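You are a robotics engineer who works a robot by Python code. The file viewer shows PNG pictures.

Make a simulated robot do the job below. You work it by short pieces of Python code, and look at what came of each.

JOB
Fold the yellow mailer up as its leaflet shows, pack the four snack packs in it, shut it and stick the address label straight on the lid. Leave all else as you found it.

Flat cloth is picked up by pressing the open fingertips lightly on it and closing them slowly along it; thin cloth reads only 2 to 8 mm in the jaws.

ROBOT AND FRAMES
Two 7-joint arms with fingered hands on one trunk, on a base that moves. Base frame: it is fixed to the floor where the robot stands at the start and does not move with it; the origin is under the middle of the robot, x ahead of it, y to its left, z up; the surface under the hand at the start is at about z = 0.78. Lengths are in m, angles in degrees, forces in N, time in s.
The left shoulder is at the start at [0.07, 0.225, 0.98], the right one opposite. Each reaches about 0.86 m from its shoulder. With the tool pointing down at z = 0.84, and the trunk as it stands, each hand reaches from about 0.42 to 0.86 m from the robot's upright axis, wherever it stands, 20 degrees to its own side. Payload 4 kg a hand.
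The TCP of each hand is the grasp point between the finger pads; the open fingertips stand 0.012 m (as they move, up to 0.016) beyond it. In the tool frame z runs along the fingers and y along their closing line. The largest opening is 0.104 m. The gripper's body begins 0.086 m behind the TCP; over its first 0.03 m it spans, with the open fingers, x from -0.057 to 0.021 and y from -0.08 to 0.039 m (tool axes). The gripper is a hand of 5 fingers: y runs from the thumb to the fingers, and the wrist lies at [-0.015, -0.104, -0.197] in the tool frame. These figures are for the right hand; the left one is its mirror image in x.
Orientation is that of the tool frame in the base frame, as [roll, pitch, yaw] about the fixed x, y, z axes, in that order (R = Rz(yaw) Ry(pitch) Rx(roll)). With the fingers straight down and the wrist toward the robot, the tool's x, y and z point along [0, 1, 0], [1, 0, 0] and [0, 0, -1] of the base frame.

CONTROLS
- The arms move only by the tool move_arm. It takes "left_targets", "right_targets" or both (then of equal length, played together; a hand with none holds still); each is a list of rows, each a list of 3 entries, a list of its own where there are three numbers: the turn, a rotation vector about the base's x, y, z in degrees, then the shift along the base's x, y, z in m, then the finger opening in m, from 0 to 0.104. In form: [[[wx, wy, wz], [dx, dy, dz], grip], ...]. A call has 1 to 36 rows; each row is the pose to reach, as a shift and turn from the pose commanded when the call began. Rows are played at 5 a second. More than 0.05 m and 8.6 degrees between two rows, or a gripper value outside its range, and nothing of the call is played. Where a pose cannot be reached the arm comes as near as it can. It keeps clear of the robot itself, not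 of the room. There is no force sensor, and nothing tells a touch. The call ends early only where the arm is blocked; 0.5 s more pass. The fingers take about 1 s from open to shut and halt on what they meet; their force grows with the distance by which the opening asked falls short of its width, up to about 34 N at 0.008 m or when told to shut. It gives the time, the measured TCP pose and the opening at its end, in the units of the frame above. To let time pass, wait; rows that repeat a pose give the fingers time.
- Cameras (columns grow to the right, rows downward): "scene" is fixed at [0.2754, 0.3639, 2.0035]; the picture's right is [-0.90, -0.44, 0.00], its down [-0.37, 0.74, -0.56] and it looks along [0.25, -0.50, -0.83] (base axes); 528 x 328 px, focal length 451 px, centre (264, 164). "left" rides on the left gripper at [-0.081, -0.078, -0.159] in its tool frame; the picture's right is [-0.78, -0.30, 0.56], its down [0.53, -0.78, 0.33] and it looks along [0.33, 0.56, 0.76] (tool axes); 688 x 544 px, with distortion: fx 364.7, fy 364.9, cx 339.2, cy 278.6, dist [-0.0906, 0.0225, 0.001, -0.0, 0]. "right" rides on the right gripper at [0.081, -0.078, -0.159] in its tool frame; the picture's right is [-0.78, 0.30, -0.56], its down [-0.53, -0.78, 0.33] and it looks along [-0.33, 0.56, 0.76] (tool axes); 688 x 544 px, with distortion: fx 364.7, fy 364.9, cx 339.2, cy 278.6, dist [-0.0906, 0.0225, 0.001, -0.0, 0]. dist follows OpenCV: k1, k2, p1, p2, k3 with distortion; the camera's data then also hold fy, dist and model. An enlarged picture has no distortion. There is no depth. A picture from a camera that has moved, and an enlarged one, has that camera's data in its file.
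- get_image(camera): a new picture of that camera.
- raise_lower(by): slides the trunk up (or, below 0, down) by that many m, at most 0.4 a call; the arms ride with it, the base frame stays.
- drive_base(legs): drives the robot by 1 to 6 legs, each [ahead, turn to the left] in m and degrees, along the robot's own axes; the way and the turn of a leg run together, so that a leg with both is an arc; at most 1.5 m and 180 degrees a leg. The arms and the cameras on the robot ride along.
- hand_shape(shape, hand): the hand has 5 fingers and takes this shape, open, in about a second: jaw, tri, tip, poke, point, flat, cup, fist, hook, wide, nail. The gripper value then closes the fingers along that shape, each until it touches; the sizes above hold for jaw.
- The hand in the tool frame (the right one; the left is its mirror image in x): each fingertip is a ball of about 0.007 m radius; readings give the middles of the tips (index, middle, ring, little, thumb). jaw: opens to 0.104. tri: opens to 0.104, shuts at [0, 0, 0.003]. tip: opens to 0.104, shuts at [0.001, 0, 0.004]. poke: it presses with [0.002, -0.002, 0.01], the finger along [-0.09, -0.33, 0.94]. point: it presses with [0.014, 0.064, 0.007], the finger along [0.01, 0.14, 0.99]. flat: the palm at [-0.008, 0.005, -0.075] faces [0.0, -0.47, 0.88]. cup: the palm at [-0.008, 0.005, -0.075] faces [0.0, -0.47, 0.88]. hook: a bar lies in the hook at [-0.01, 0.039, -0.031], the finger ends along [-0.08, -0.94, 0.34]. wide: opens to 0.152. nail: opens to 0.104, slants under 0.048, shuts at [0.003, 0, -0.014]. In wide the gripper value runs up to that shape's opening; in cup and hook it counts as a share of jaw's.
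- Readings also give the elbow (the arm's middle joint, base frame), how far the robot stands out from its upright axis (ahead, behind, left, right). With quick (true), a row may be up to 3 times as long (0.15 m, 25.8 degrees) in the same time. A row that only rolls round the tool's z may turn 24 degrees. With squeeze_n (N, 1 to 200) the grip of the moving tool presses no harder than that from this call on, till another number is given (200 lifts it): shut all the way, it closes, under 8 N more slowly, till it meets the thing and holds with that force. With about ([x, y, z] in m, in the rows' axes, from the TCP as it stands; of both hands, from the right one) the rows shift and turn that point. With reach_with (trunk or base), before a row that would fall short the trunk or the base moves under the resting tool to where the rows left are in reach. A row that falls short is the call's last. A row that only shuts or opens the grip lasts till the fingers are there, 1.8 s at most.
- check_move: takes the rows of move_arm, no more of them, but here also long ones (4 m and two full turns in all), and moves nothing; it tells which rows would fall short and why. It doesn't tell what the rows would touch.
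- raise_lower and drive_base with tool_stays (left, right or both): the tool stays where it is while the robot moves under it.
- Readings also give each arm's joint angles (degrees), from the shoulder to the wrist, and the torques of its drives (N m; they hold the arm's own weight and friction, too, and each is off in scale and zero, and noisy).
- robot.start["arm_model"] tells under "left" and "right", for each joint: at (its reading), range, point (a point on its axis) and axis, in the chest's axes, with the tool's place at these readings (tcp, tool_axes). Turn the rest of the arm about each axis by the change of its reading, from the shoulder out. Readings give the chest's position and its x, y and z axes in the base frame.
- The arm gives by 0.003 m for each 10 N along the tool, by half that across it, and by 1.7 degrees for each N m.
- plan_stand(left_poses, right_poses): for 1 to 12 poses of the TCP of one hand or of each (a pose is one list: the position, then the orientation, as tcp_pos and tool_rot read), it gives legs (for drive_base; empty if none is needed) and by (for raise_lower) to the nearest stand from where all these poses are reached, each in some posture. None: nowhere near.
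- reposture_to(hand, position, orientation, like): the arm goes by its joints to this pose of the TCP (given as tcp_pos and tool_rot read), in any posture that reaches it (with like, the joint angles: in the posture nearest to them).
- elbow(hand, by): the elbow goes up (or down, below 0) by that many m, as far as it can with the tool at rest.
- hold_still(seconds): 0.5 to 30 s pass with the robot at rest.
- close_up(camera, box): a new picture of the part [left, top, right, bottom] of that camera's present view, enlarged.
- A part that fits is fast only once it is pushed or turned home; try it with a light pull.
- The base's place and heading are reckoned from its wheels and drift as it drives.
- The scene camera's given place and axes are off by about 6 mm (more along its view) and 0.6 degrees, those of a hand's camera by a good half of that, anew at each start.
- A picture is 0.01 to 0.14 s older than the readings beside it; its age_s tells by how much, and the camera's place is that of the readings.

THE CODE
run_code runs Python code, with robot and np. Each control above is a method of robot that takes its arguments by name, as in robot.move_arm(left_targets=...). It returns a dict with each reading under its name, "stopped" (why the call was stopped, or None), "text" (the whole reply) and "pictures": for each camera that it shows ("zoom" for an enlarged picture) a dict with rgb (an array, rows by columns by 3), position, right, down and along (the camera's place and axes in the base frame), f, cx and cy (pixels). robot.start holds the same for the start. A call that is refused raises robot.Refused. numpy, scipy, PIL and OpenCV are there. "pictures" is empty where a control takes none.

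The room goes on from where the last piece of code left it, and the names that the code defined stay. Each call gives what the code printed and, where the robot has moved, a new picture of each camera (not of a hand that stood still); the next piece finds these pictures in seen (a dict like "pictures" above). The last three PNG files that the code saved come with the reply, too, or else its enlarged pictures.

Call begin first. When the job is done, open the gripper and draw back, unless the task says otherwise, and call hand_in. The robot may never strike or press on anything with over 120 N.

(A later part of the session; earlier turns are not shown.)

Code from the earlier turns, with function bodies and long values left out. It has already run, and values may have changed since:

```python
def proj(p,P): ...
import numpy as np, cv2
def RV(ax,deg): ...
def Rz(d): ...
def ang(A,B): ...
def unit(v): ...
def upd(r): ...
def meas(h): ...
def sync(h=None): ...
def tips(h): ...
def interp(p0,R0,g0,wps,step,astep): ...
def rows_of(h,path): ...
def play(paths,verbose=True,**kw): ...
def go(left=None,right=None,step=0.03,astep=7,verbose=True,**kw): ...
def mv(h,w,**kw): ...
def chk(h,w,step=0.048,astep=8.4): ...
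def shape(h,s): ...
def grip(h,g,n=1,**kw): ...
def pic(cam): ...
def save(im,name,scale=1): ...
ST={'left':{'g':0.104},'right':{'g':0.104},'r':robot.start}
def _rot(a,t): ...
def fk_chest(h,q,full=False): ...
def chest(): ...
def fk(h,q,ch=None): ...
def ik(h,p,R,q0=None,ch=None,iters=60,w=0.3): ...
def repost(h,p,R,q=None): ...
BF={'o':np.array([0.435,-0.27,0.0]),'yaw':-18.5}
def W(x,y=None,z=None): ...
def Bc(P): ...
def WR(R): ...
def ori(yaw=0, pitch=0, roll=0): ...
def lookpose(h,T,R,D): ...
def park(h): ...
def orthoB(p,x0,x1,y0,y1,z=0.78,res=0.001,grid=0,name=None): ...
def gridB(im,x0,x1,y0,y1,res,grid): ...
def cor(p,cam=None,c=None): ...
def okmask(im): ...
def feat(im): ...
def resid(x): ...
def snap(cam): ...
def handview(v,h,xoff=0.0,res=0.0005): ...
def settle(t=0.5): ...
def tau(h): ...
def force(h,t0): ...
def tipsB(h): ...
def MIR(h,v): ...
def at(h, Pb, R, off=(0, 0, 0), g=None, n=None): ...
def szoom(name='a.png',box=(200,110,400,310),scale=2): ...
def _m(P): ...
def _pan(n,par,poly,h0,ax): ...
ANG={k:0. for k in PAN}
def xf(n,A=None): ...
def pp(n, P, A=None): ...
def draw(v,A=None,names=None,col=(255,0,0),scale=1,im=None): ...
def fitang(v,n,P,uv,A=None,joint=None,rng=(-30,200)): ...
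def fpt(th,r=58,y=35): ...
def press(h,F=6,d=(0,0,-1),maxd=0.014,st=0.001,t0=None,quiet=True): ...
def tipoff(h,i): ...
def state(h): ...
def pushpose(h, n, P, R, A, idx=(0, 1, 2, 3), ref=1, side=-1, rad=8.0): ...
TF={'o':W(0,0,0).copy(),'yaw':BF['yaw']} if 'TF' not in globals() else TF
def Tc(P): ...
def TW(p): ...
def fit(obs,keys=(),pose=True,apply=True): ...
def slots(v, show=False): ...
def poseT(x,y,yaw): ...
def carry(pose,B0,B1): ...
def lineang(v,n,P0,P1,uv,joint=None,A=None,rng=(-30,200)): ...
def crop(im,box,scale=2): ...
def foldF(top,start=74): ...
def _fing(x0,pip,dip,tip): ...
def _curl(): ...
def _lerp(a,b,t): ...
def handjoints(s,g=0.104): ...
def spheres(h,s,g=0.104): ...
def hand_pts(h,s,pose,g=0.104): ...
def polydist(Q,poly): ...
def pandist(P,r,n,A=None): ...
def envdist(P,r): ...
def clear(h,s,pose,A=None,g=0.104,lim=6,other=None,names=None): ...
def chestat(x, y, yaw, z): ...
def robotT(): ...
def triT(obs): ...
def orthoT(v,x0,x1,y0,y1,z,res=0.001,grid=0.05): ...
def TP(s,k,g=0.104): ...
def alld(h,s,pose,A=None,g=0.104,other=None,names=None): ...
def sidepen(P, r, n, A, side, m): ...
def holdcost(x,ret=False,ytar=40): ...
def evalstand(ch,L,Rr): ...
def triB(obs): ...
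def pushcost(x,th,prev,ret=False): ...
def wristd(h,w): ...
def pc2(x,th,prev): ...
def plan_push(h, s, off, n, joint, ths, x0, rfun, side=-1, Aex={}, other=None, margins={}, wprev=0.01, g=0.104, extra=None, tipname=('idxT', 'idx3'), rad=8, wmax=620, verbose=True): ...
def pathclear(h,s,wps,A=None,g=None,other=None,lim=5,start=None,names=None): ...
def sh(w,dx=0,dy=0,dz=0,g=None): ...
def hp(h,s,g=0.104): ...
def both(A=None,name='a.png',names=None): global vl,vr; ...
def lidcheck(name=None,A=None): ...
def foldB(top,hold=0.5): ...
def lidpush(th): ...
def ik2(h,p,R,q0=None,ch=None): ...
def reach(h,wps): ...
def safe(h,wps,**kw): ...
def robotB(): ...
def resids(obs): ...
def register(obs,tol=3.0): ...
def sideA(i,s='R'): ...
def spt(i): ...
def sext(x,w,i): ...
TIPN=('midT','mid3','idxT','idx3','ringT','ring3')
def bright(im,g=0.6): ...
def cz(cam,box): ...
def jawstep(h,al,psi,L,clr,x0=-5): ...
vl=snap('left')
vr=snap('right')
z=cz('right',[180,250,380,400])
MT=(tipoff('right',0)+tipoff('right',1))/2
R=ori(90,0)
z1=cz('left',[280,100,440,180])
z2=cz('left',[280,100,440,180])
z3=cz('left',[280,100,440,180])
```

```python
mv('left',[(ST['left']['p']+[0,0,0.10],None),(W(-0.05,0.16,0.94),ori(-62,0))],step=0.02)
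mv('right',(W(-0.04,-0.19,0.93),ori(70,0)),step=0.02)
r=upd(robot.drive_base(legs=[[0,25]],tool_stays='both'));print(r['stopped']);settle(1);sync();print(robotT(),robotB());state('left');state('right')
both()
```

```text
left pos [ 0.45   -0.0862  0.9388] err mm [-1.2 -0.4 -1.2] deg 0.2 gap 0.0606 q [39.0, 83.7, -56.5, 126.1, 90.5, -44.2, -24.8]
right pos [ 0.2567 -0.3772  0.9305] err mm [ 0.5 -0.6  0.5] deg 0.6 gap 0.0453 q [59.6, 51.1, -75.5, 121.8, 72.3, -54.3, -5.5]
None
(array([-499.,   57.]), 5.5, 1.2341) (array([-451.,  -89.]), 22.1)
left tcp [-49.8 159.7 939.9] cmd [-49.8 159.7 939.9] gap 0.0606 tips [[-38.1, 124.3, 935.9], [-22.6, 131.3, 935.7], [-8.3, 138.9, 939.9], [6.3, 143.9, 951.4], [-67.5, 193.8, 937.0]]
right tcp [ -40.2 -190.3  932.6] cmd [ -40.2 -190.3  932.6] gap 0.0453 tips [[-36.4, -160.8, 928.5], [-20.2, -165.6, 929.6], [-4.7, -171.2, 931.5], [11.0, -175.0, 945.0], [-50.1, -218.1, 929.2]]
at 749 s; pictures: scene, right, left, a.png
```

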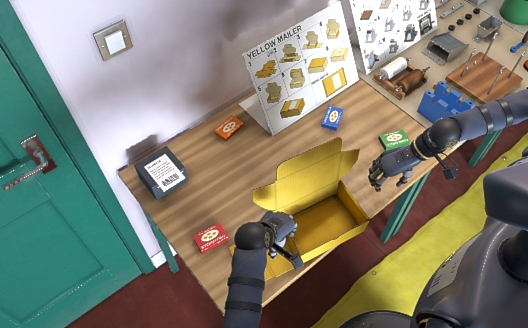

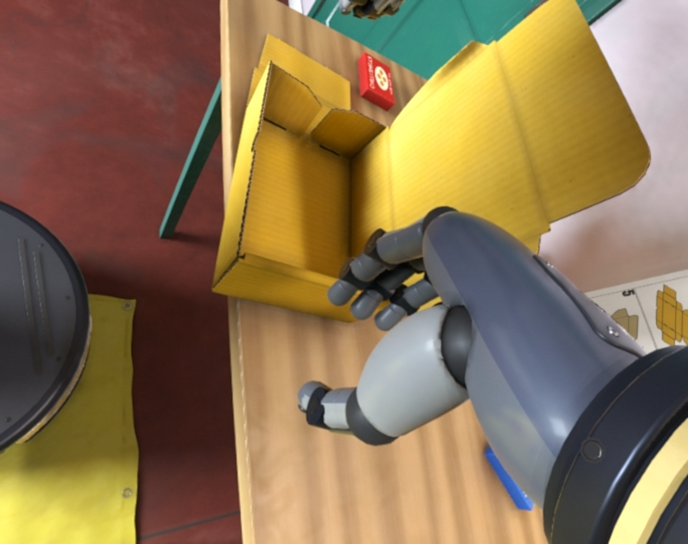

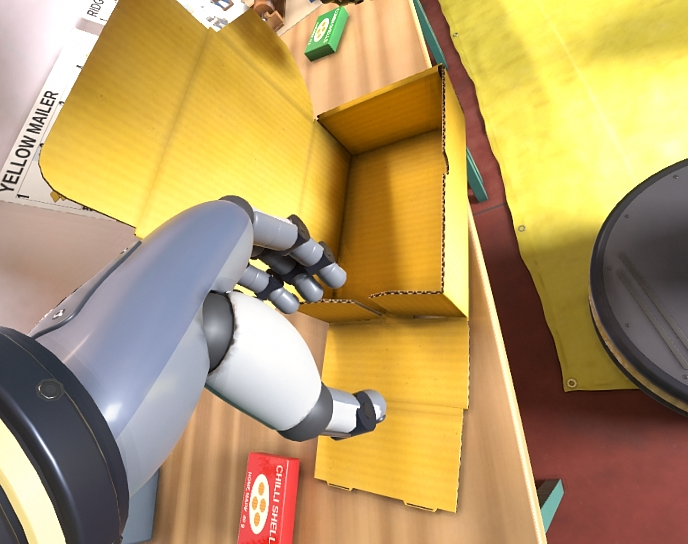

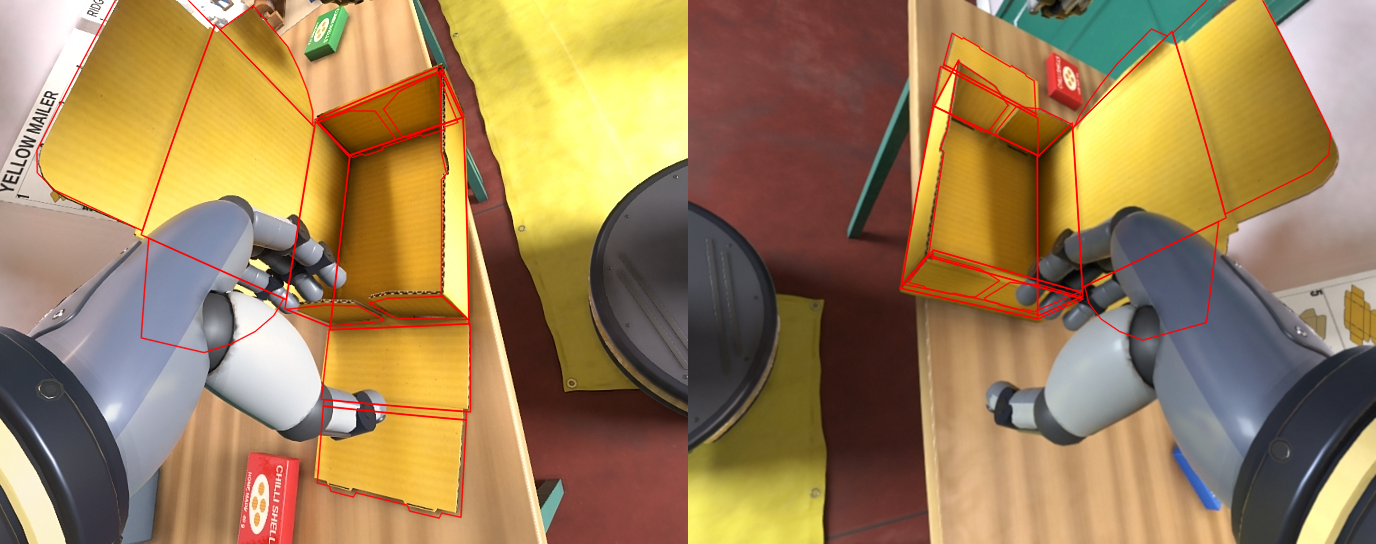

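```python
fit([(vr,'base',(-74.5,-116,-1),(212,291)),(vr,'IL',(-69,267),(267,35)),(vl,'IL',(-69,267),(456,512)),(vl,'IL',(68.5,267),(314,478)),(vl,'base',(73,-108,1),(352,154)),(vl,'SL',(-75.5,189),(469,409))])
safe('left',[(W(-0.11,0.30,0.96),ori(-40,0))],step=0.025)
w=[at('right',(-10,-112.5,900),ori(92,0),g=0.04),at('right',(-10,-112.5,832),ori(92,0))]
print(pathclear('right','jaw',w));safe('right',w,step=0.015)
grip('right',0.0,squeeze_n=14);settle(0.6)
B0=dict(BF);p0=(ST['right']['p']+[0,0,0.001],ST['right']['R'].copy())
Bs=[poseT(*[np.interp(t,[0,1],ab) for ab in ((-42,-28),(13,12),(-16.6,8.5))]) for t in np.linspace(0,1,6)]
w=[carry(p0,B0,b) for b in Bs];t=chk('right',w);print(t[:200])
if 'fall short' not in t:
    mv('right',w,step=0.008,astep=2.5);BF.update(Bs[-1]);both()
```

```text
box in table frame [-43.   10.1] yaw -17.27 {} res [1.6 1.4 0.4 0.6 3.  2.4]
left pos [0.4834 0.0583 0.9609] err mm [-1.7 -0.9  0.9] deg 0.2 gap 0.0606 q [48.3, 66.0, -54.3, 114.6, 88.0, -58.8, -23.2]
clear
right pos [ 0.3238 -0.3333  0.832 ] err mm [ 1.  -0.4  0. ] deg 0.1 gap 0.0409 q [44.3, 65.9, -76.1, 116.1, 77.0, -38.6, -26.3]
right pos [ 0.3239 -0.3335  0.8324] err mm [ 1.1 -0.6  0.4] deg 0.1 gap 0.0064 q [44.4, 66.0, -76.1, 116.1, 77.0, -38.6, -26.3]
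every row is in reach
right fingertips at the last pose, as now bent (base frame): [[0.375, -0.352, 0.829], [0.394, -0.355, 0.83], [0.409, -0.359, 0.833], [0.424, -0.362, 0.846], [0.379, -0.372, 0.83]
right pos [ 0.381  -0.3595  0.8338] err mm [-0.9  0.4  0.8] deg 0.2 gap 0.0042 q [52.1, 54.4, -73.8, 93.2, 103.6, -58.8, -70.8]
at 761 s; pictures: scene, right, left, a.png
```

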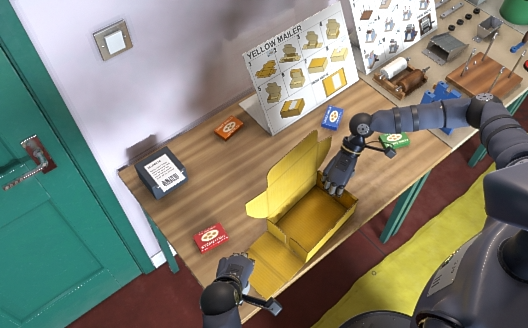

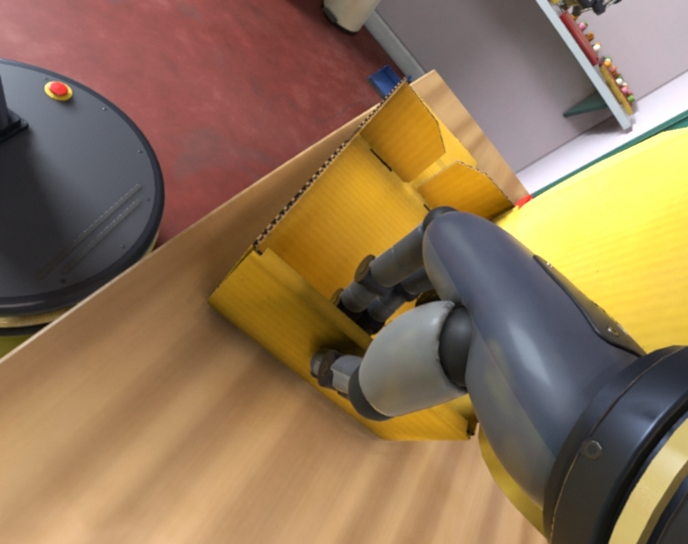

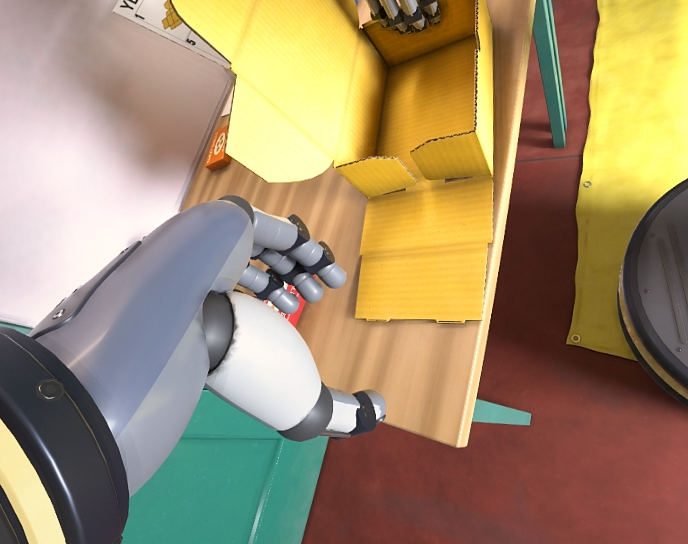

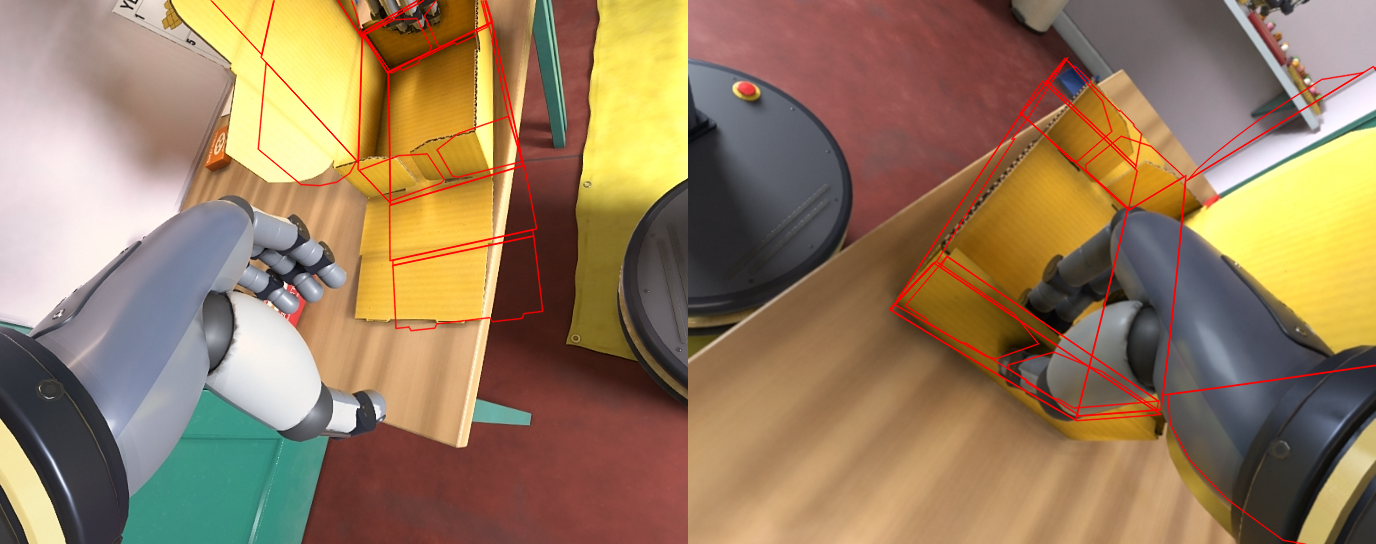

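```python
fit([(vl,'IL',(-69,267),(480,321)),(vl,'IL',(68.5,267),(355,319)),(vl,'base',(73,-108,1),(387,69)),(vl,'SL',(-75.5,189),(492,242)),(vl,'base',(-74.5,116,0),(493,176))])
B0=dict(BF);p0=(ST['right']['p'].copy(),ST['right']['R'].copy());c0=np.r_[Tc(BF['o'])[:2]*1000,BF['yaw']-TF['yaw']]
Bs=[poseT(*(c0+(np.array([-30,12,9.0])-c0)*t)) for t in np.linspace(0,1,4)]
w=[carry(p0,B0,b) for b in Bs];t=chk('right',w);print(t[:200])
if 'fall short' not in t:
    mv('right',w,step=0.006,astep=2);BF.update(Bs[-1])
    mv('right',(None,None,0.04),squeeze_n=200);settle();both()
```

```text
box in table frame [-12.7  10.3] yaw 0.97 {} res [2.1 0.5 1.  0.5 2.3]
every row is in reach
right fingertips at the last pose, as now bent (base frame): [[0.375, -0.349, 0.829], [0.391, -0.352, 0.829], [0.408, -0.354, 0.833], [0.422, -0.354, 0.846], [0.38, -0.369, 0.83]
right pos [ 0.3811 -0.357   0.8333] err mm [0.4 0.8 0.3] deg 0.4 gap 0.0046 q [53.0, 52.2, -73.8, 90.9, 104.5, -64.2, -77.7]
right pos [ 0.3812 -0.3572  0.8335] err mm [0.5 0.6 0.5] deg 0.5 gap 0.0394 q [53.1, 52.2, -73.8, 90.9, 104.5, -64.3, -77.7]
at 766 s; pictures: scene, right, a.png
```

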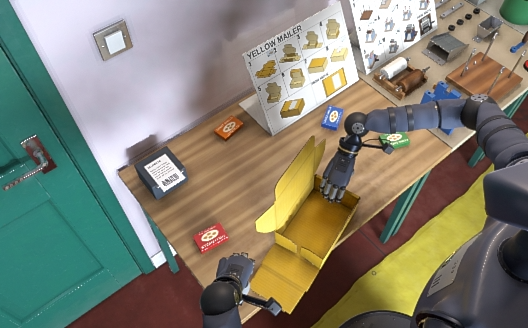

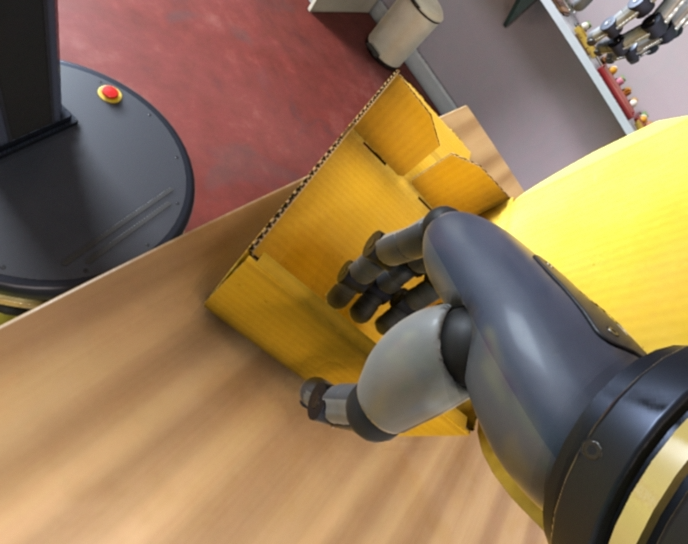

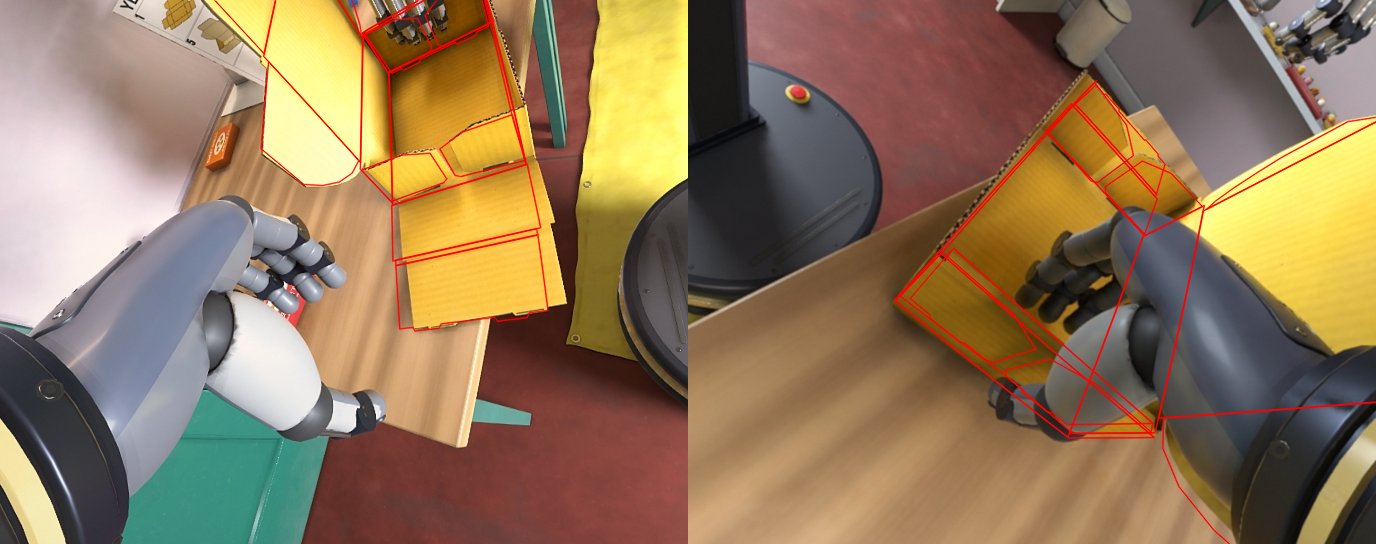

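```python
fit([(vl,'IL',(-69,267),(566,303)),(vl,'IL',(68.5,267),(413,331)),(vl,'base',(73,-108,1),(387,70)),(vl,'SL',(-75.5,189),(555,221)),(vl,'base',(-74.5,116,0),(536,158)),(vr,'base',(-74.5,-116,-1),(205,303))])
RHr=ori(62,1.5)
w=[sh((ST['right']['p'],ST['right']['R']),0,0,65),at('right',(-6,-48,885),RHr,g=0.06),at('right',(-6,-48,799),RHr)]
print(pathclear('right','jaw',w));safe('right',w,step=0.02)
press('right',17,st=0.002,maxd=0.02);tR=ST['right']['t0']
shape('left','flat');settle(1);FM=tipoff('left',1)
Ho=hp('right','jaw',0.06)
def sptL(i): a,b=spt(i);return (a,-b)
def sextL(x,w,i): y=np.array(x,float);y[2]*=-1;y[4]*=-1;return sext(y,w,i)
PS=plan_push('left','flat',FM,'IL',None,range(2,12),(-35,248,-62,13,0),sptL,Aex=lambda i:sideA(i,'L'),other=Ho,margins={'IL':1,'TL':2,'SL':2,'base':4,'hand':15,'dL':8,'F':6,'B':6},extra=sextL,wprev=0.002,tipname=TIPN)
both()
```

```text
box in table frame [-34.9  12. ] yaw 11.32 {} res [1.8 1.3 7.1 0.8 1.4 0.9]
base:thT=5@29/29
right pos [ 0.3915 -0.2939  0.7984] err mm [-1.7  1.7 -0.6] deg 0.3 gap 0.0586 q [48.3, 51.8, -79.8, 102.6, 74.7, -37.1, -23.7]
press right moved 12.0 F [-2.  -2.5 17.1] tips z [790.2 790.1 794.5 806.6 791. ]
2 [-35. 248. -64.  13.   3.] 0.6 20 IL:idxT=-1
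3 [-20. 247. -66.  11.   0.] 0.1 18 IL:idxT=0
4 [ -5. 246. -73.  10.   0.] 0.4 21 IL:midT=0
5 [ -5. 245. -76.   6.   0.] 0.7 22 IL:midT=1
6 [ -5. 245. -79.   0.   0.] 1.2 25 IL:midT=1
7 [ -5. 244. -82.  -6.  -0.] 1.9 28 IL:midT=1
8 [ -5. 243. -85. -12.   0.] 2.8 32 IL:midT=1
9 [ -5. 244. -86. -22.   0.] 4.3 36 IL:midT=1
10 [ -5. 246. -86. -32.  -0.] 6.2 29 IL:midT=1
11 [ -5. 247. -86. -43.   0.] 8.4 23 IL:midT=1
at 780 s; pictures: scene, right, left, a.png
```

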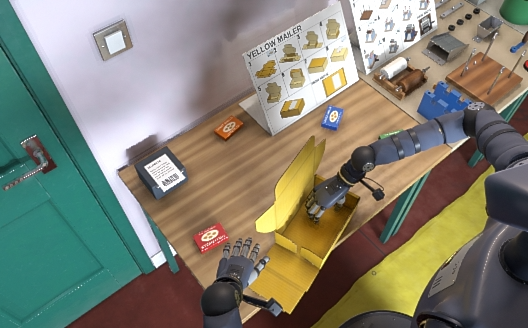

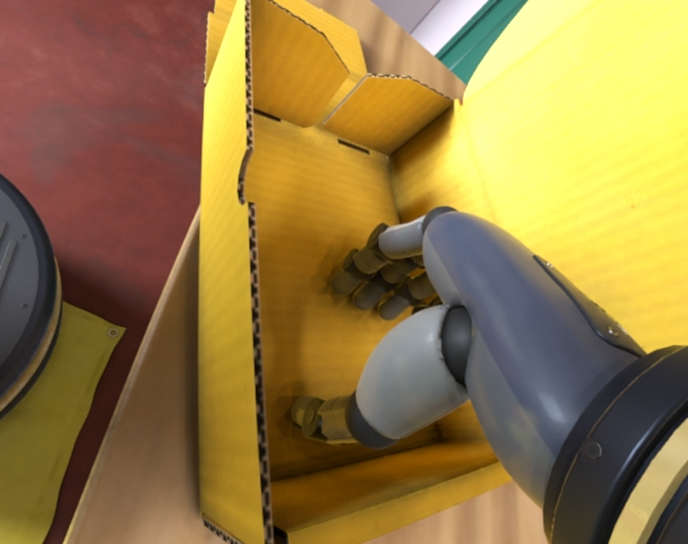

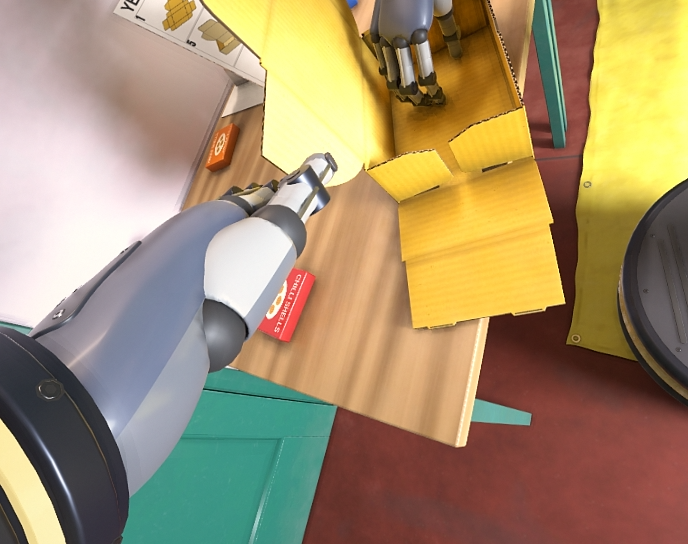

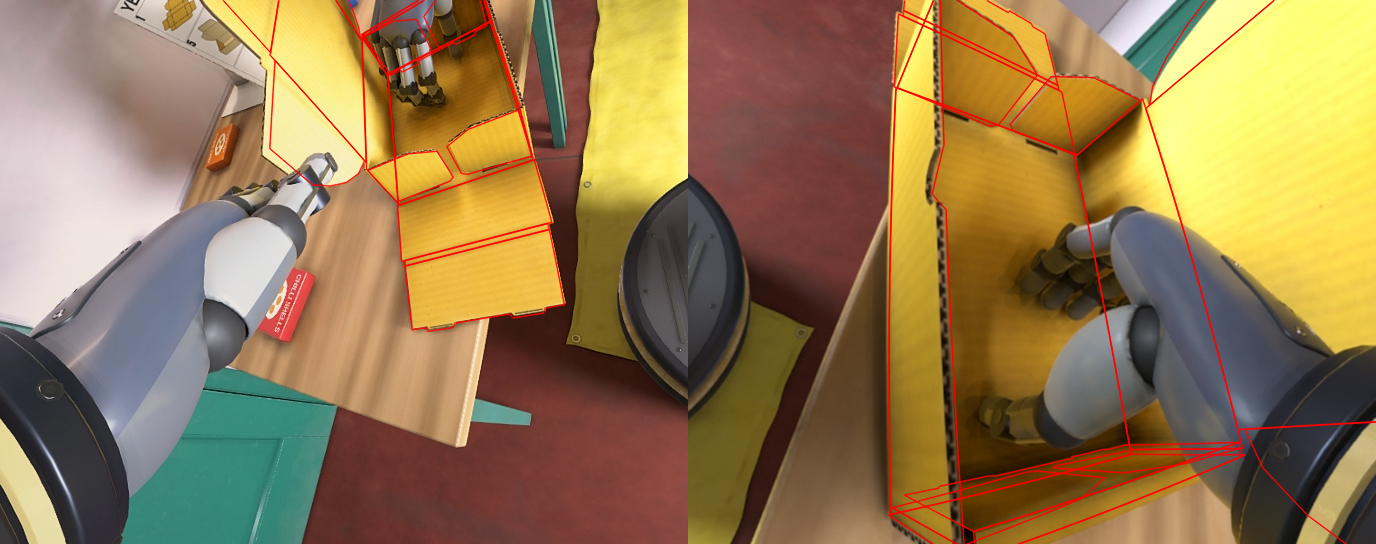

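```python
R0=ori(-56,21,-3)
w=[at('left',(-95,310,860),ori(-56,12,0),FM),at('left',(-90,295,800),R0,FM),at('left',(-78,282,762),R0,FM),at('left',(-50,243,764),R0,FM)]
w1=[at('left',pp('IL',(-46,245,-9),sideA(1,'L')),ori(-58,20,-3),FM)]+[PS[i] for i in (2,3,4,5)]
print(pathclear('left','flat',w,other=Ho));t=chk('left',w+w1+[PS[8],PS[11]]);print(t[:250])
if 'fall short' not in t:
    mv('left',w,step=0.015)
    mv('left',w1,step=0.007);v1=snap('right')
    mv('left',[PS[i] for i in (6,7,8)],step=0.006,astep=3);v2=snap('right')
    save(np.hstack([draw(v1,sideA(5,'L'),['SL','TL','IL','base']),draw(v2,sideA(8,'L'),['SL','TL','IL','base'])]),'a.png')
```

```text
IL:mid2=-5@55/55
every row is in reach
left fingertips at the last pose, as now bent (base frame): [[0.389, -0.166, 0.829], [0.41, -0.176, 0.821], [0.432, -0.174, 0.829], [0.455, -0.166, 0.853], [0.359, -0.155, 0.873]]
left pos [0.3348 0.0771 0.7084] err mm [-0.6  1.  -0.1] deg 0.3 gap 0.0 q [-29.9, 24.6, 1.9, 102.6, 85.7, -46.6, -81.3]
left pos [ 0.3899 -0.0491  0.8776] err mm [-1.   1.6 -0.9] deg 0.6 gap 0.0 q [7.7, 28.0, -20.7, 122.1, 56.1, -79.1, -32.7]
left pos [ 0.4022 -0.0764  0.8723] err mm [-0.8 -0.1  0.9] deg 0.5 gap 0.0 q [25.0, 21.4, -36.0, 112.4, 49.0, -95.3, -29.4]
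at 800 s; pictures: scene, left, a.png
```

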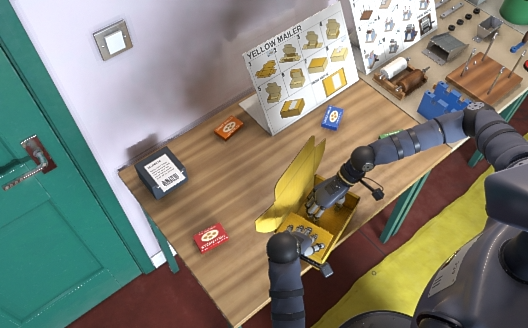

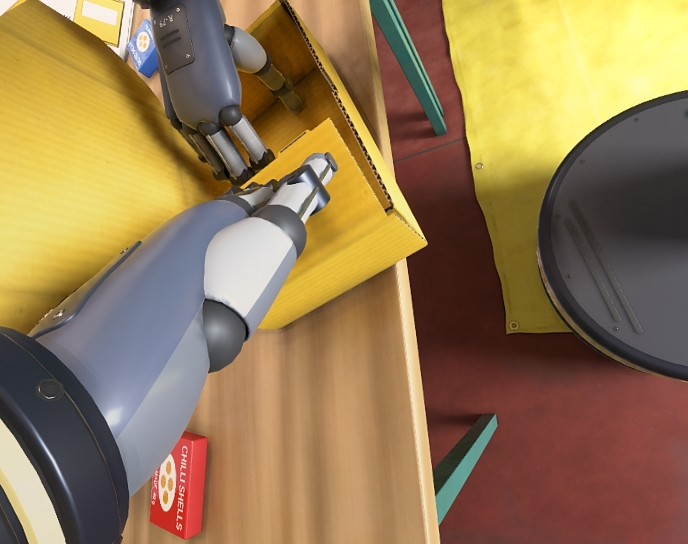

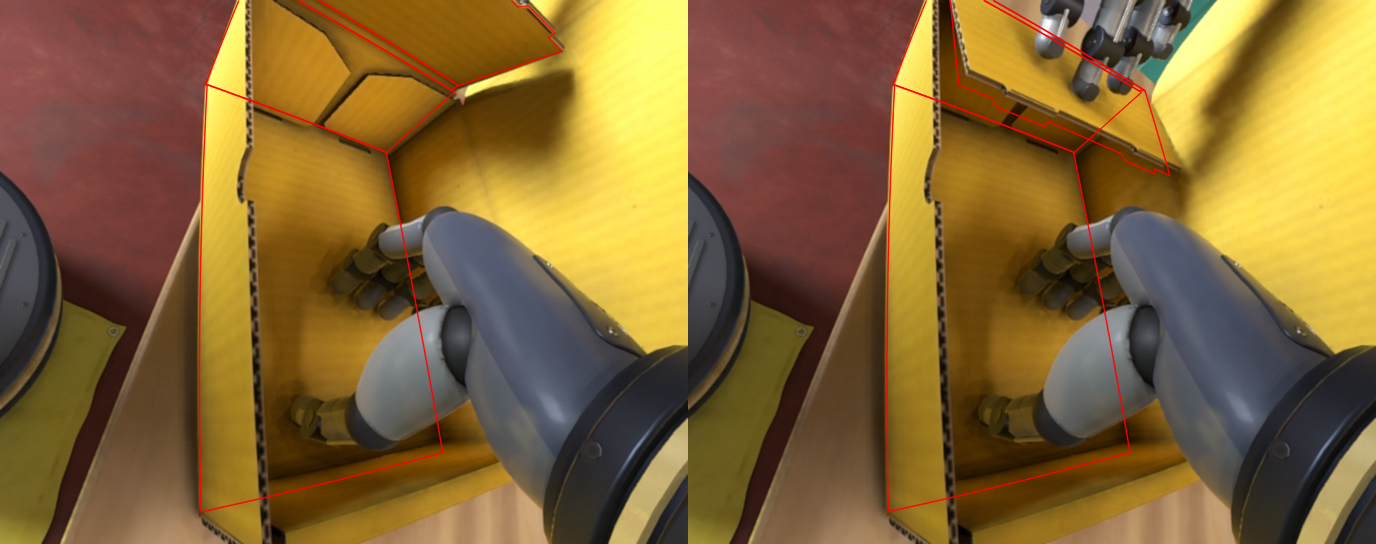

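```python
mv('left',[PS[i] for i in (9,10,11)],step=0.006,astep=3);settle(2.5);v1=snap('right')
mv('left',[PS[10],PS[9],PS[8],PS[7],sh(PS[7],0,35,55)],step=0.012,astep=5)
shape('left','jaw');ANG.update(SL=82,TL=55,IL=55)
vl=snap('left');vr=snap('right')
save(np.hstack([draw(v1,sideA(11,'L'),['SL','TL','IL','base']),draw(vr,None,['SL','TL','IL','base'])]),'a.png')
```

```text
left pos [ 0.4029 -0.0836  0.8771] err mm [-1.  -0.4 -0.3] deg 0.5 gap 0.0 q [48.0, 14.5, -63.8, 98.0, 48.9, -110.4, -12.2]
left pos [ 0.4015 -0.0389  0.9297] err mm [-1.3 -2.2 -1.7] deg 0.4 gap 0.0 q [36.3, 42.2, -44.5, 121.5, 68.6, -80.7, -18.1]
at 812 s; pictures: scene, left, a.png
```

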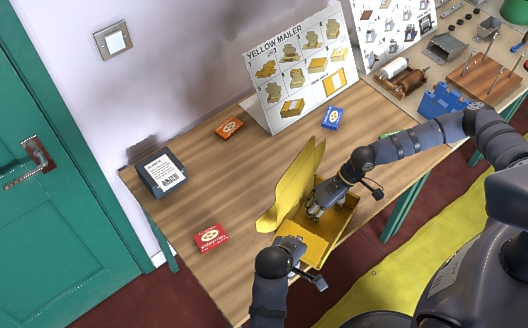

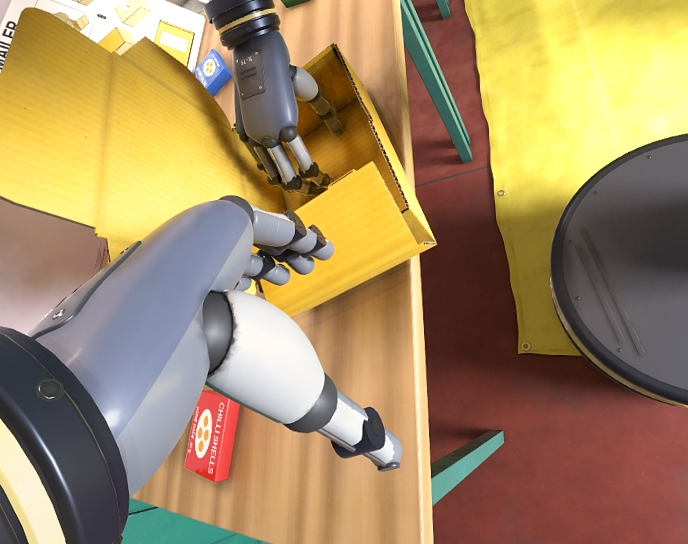

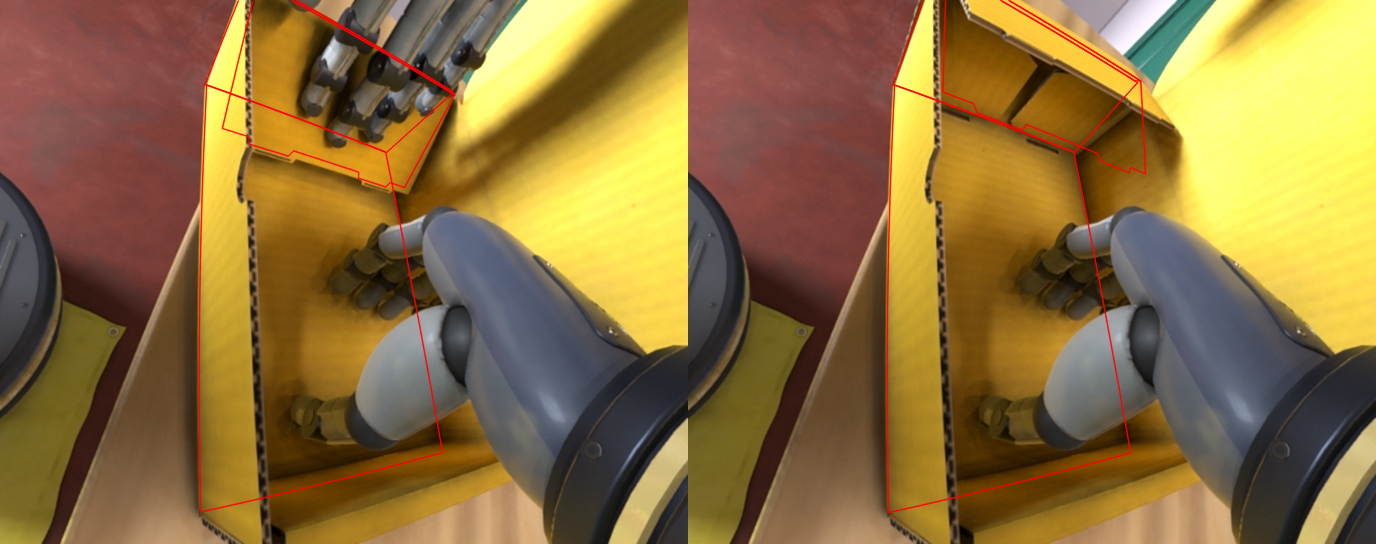

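```python
best=None
for al in range(60,92,2):
    for ps in range(60,130,2):
        A={'SL':al,'TL':ps/2,'IL':ps/2}
        e=sum(np.linalg.norm(proj(v,W(pp('IL',P,A)/1000))-uv) for v,P,uv in ((vr,(68.5,267,0),(489,133)),(vl,(-69,267,0),(374,162)),(vr,(-69,267,0),(276,12))))
        if best is None or e<best[0]: best=(e,al,ps)
print(best);ANG.update(SL=best[1],TL=best[2]/2,IL=best[2]/2)
al,ps=best[1],best[2]
JS=[jawstep('left',*a) for a in ((al,ps-12,54,18),(al,ps+2,54,16),(82,108,54,14),(83,118,54,12),(85,130,56,9),(87,143,58,6),(89,153,60,3))]
for w,A in JS: print(np.round(Bc(w[0])*1000),round(w[2],3),clear('left','jaw',w,A,g=w[2],other=Ho,lim=8))
w0=[sh(JS[0][0],0,5,30,g=JS[0][0][2])]
print(pathclear('left','jaw',w0+[JS[0][0]],other=Ho));print(chk('left',w0+[w for w,A in JS])[:200])
```

```text
(np.float64(14.6708727035837), 70, 98)
[ -5. 136. 890.] 0.073 IL:midT=0
[ -5. 130. 878.] 0.073 IL:midT=0
[ -5. 108. 862.] 0.067 IL:midT=-0
[ -5. 105. 851.] 0.063 IL:midT=-0
[ -5. 102. 837.] 0.057 IL:midT=-0
[ -5. 101. 822.] 0.047 IL:midT=-0 SL:thT=6
[ -5. 102. 812.] 0.037 IL:midT=-0 SL:thT=3
clear
every row is in reach
left fingertips at the last pose, as now bent (base frame): [[0.4, -0.205, 0.809], [0.416, -0.208, 0.808], [0.434, -0.211, 0.812], [0.449, -0.21, 0.831], [0.422, -0.089, 0.81]]
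at 812 s; pictures: scene
```

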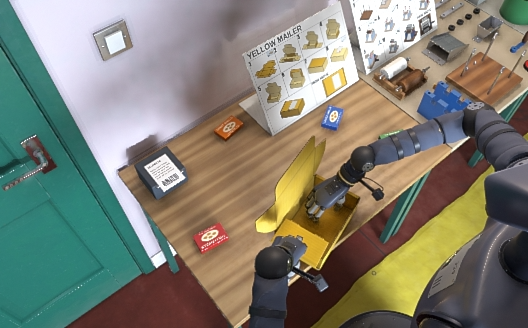

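```python
grip('left',0.073,verbose=False)
mv('left',[(w0[0][0],w0[0][1],0.073),(JS[0][0][0],JS[0][0][1],0.073),(JS[1][0][0],JS[1][0][1],0.073)],step=0.012)
for w,A in JS[2:]:
    mv('left',[(None,None,w[2]),(w[0],w[1],w[2])],step=0.006,verbose=False)
settle();state('left');print(np.round(force('right',tR),1))
vl=snap('left');vr=snap('right');save(np.hstack([draw(vl,JS[-1][1],['SL','IL','base']),draw(vr,JS[-1][1],['IL','base'])]),'a.png')
```

```text
left pos [ 0.4166 -0.1206  0.8777] err mm [-0.8 -0.9 -0.1] deg 0.4 gap 0.0727 q [36.5, 29.9, -50.3, 106.2, 66.3, -72.9, -30.6]
left tcp [ -5.6 101.8 812.6] cmd [ -5.  101.6 811.7] gap 0.0325 tips [[-11.2, 78.2, 809.4], [5.4, 78.6, 808.4], [21.0, 79.0, 812.7], [37.7, 80.4, 825.2], [-5.8, 124.2, 809.8]]
[-1.5 -3.7 17.9]
at 826 s; pictures: scene, left, a.png
```

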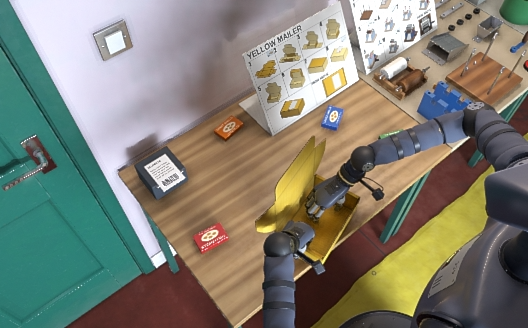

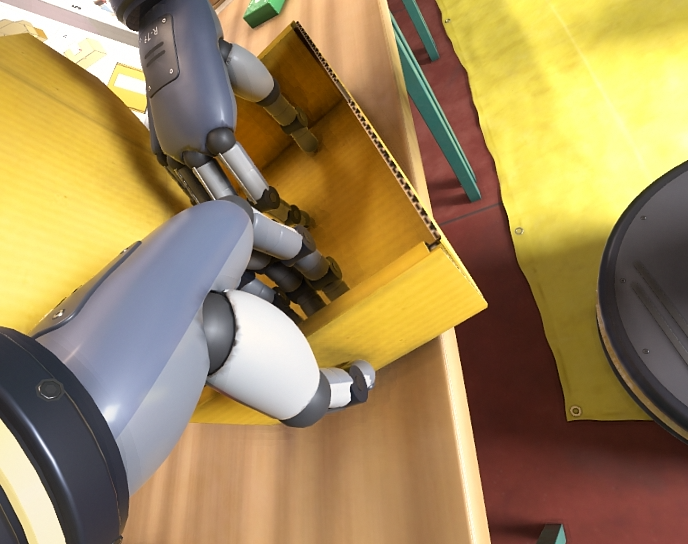

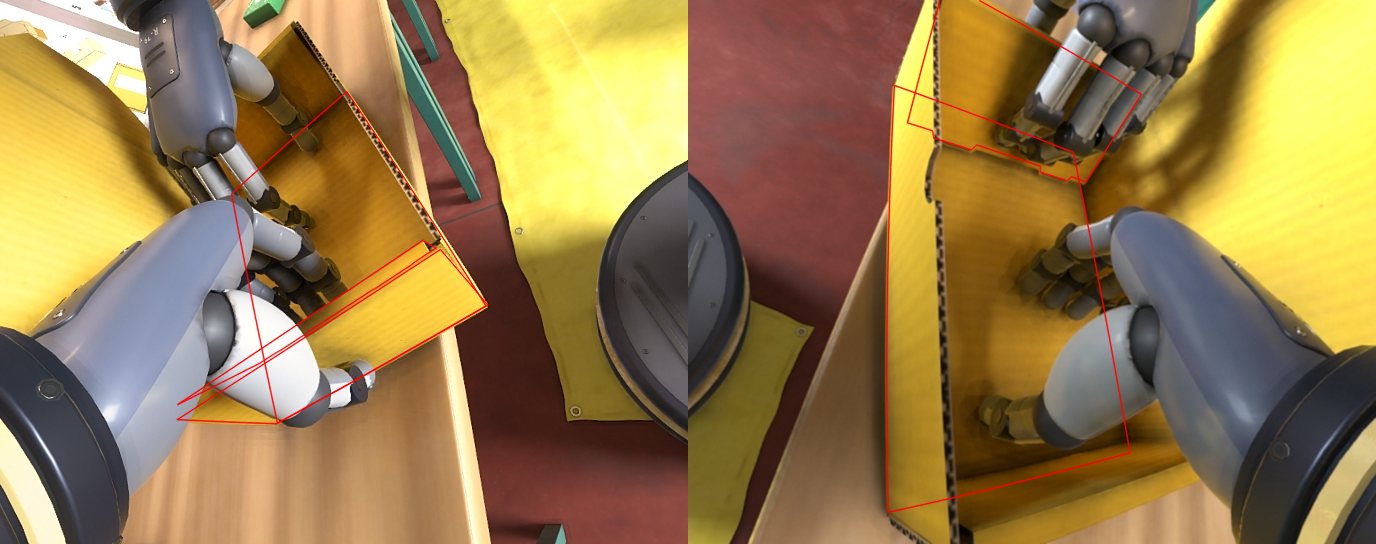

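```python
mv('left',sh((ST['left']['p'],ST['left']['R']),0,0,-8),step=0.004,verbose=False)
mv('right',(ST['right']['p']+[0,0,0.0045],None),verbose=False);settle();print(np.round(force('right',tR),1))
ims=[]
for g in (0.028,0.021,0.012,0.0):
    mv('left',sh((ST['left']['p'],ST['left']['R']),0,2,0,g=g),verbose=False,squeeze_n=200);settle(0.6)
    print(g,ST['r']['left_finger_gap'],np.round(force('right',tR),1),tipsB('left')[[0,1,4]].tolist())
z1=cz('right',[230,70,450,230])
settle(1);mv('left',(None,None,0.045),verbose=False);settle(0.6)
mv('left',[sh((ST['left']['p'],ST['left']['R']),0,0,85),(W(-0.02,0.14,0.92),ori(-80,0))],step=0.015)
z2=cz('right',[230,70,450,230]);ANG.update(SL=90,TL=90,IL=90);vl=snap('left');vr=snap('right')
save(np.hstack([z1['rgb'],z2['rgb']]),'a.png')
```

```text
[-0.6 -2.5  9.4]
0.028 0.0262 [-0.6 -2.9 10.6] [[-11.5, 82.9, 800.9], [5.9, 83.2, 800.2], [-5.5, 123.9, 801.3]]
0.021 0.0214 [ 0.7 -2.4  9.1] [[-9.4, 88.2, 798.4], [8.2, 87.8, 798.5], [-3.4, 121.2, 801.0]]
0.012 0.0137 [-0.5 -3.7  9.8] [[-9.8, 96.2, 799.9], [6.3, 96.2, 799.5], [-6.0, 115.4, 803.2]]
0.0 0.0105 [-1.2 -5.2 11.7] [[-8.5, 97.2, 799.5], [5.7, 98.1, 800.0], [-5.2, 115.2, 801.8]]
left pos [ 0.404  -0.1064  0.9203] err mm [0.1 1.  0.3] deg 0.3 gap 0.0431 q [36.0, 33.1, -47.4, 117.5, 61.0, -76.0, -13.9]
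at 839 s; pictures: scene, left, a.png
```

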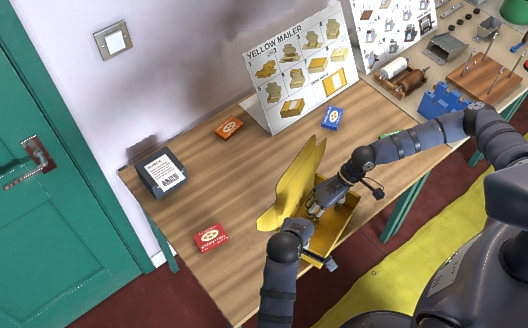

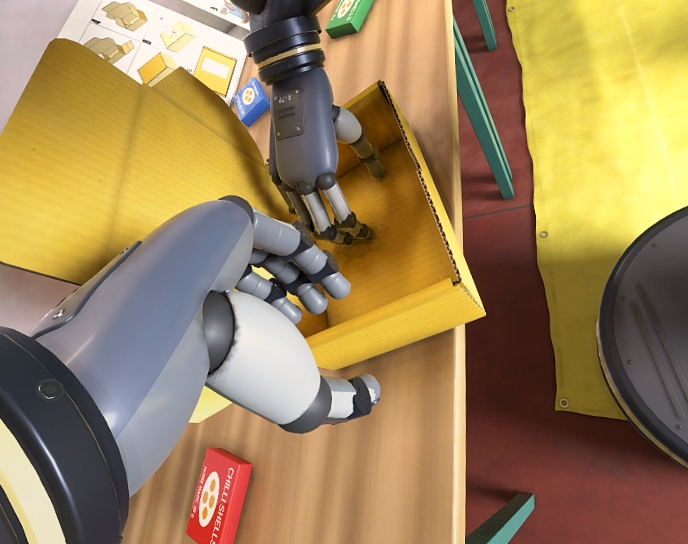

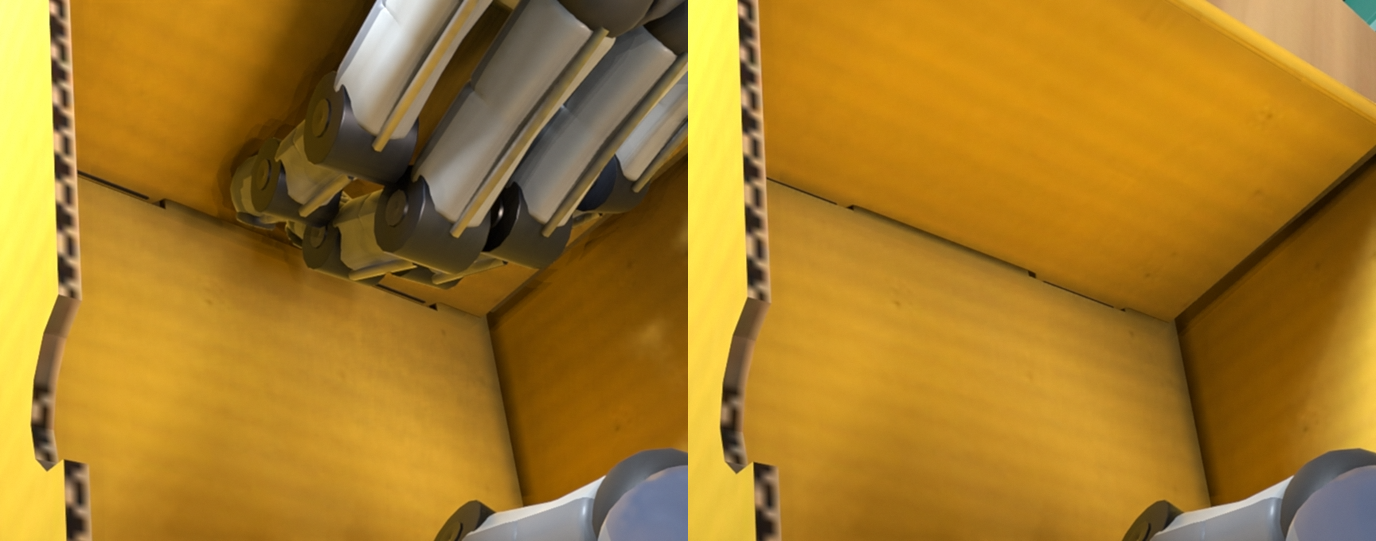

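```python
fit([(vl,'base',(-74.5,116,-1),(485,316)),(vl,'F',(-146.5,-113,0),(381,81)),(vl,'F',(-146.5,113,0),(459,284)),(vr,'base',(73,108,1),(386,164))])
MT=(tipoff('left',0)+tipoff('left',1))/2;R=ori(-90,0)
mv('left',[at('left',(8,111.5,890),R,MT),at('left',(8,111.5,868),R,MT)],step=0.015)
press('left',17,st=0.0015,maxd=0.018,quiet=True);state('left')
z2=cz('right',[250,110,410,190])
mv('left',at('left',(8,111.5,895),R,MT),step=0.01)
z3=cz('right',[250,110,410,190])
save(np.vstack([z['rgb'][130:400] for z in (z2,z3)]),'a.png',1.4)
```

```text
box in table frame [-34.2   9.7] yaw 11.3 {} res [1.  2.2 1.5 1.1]
left pos [ 0.4295 -0.1109  0.8708] err mm [ 0.5  1.9 -0.9] deg 0.3 gap 0.0431 q [36.6, 30.8, -50.0, 104.4, 67.6, -72.1, -33.1]
press left moved 15.0 F [-3.7  3.2 20.9] tips z [863.7 864.4 868.1 880.4 863.6]
left tcp [  6.  138.6 867.2] cmd [  5.3 140.3 856.7] gap 0.0444 tips [[-0.1, 109.4, 863.7], [17.5, 109.5, 864.4], [33.6, 108.5, 868.1], [48.3, 107.1, 880.4], [6.2, 168.0, 863.6]]
left pos [ 0.4289 -0.1123  0.898 ] err mm [-0.1  0.5 -0.7] deg 0.3 gap 0.0448 q [38.9, 30.9, -49.1, 106.4, 68.9, -74.9, -30.5]
at 853 s; pictures: scene, left, a.png
```

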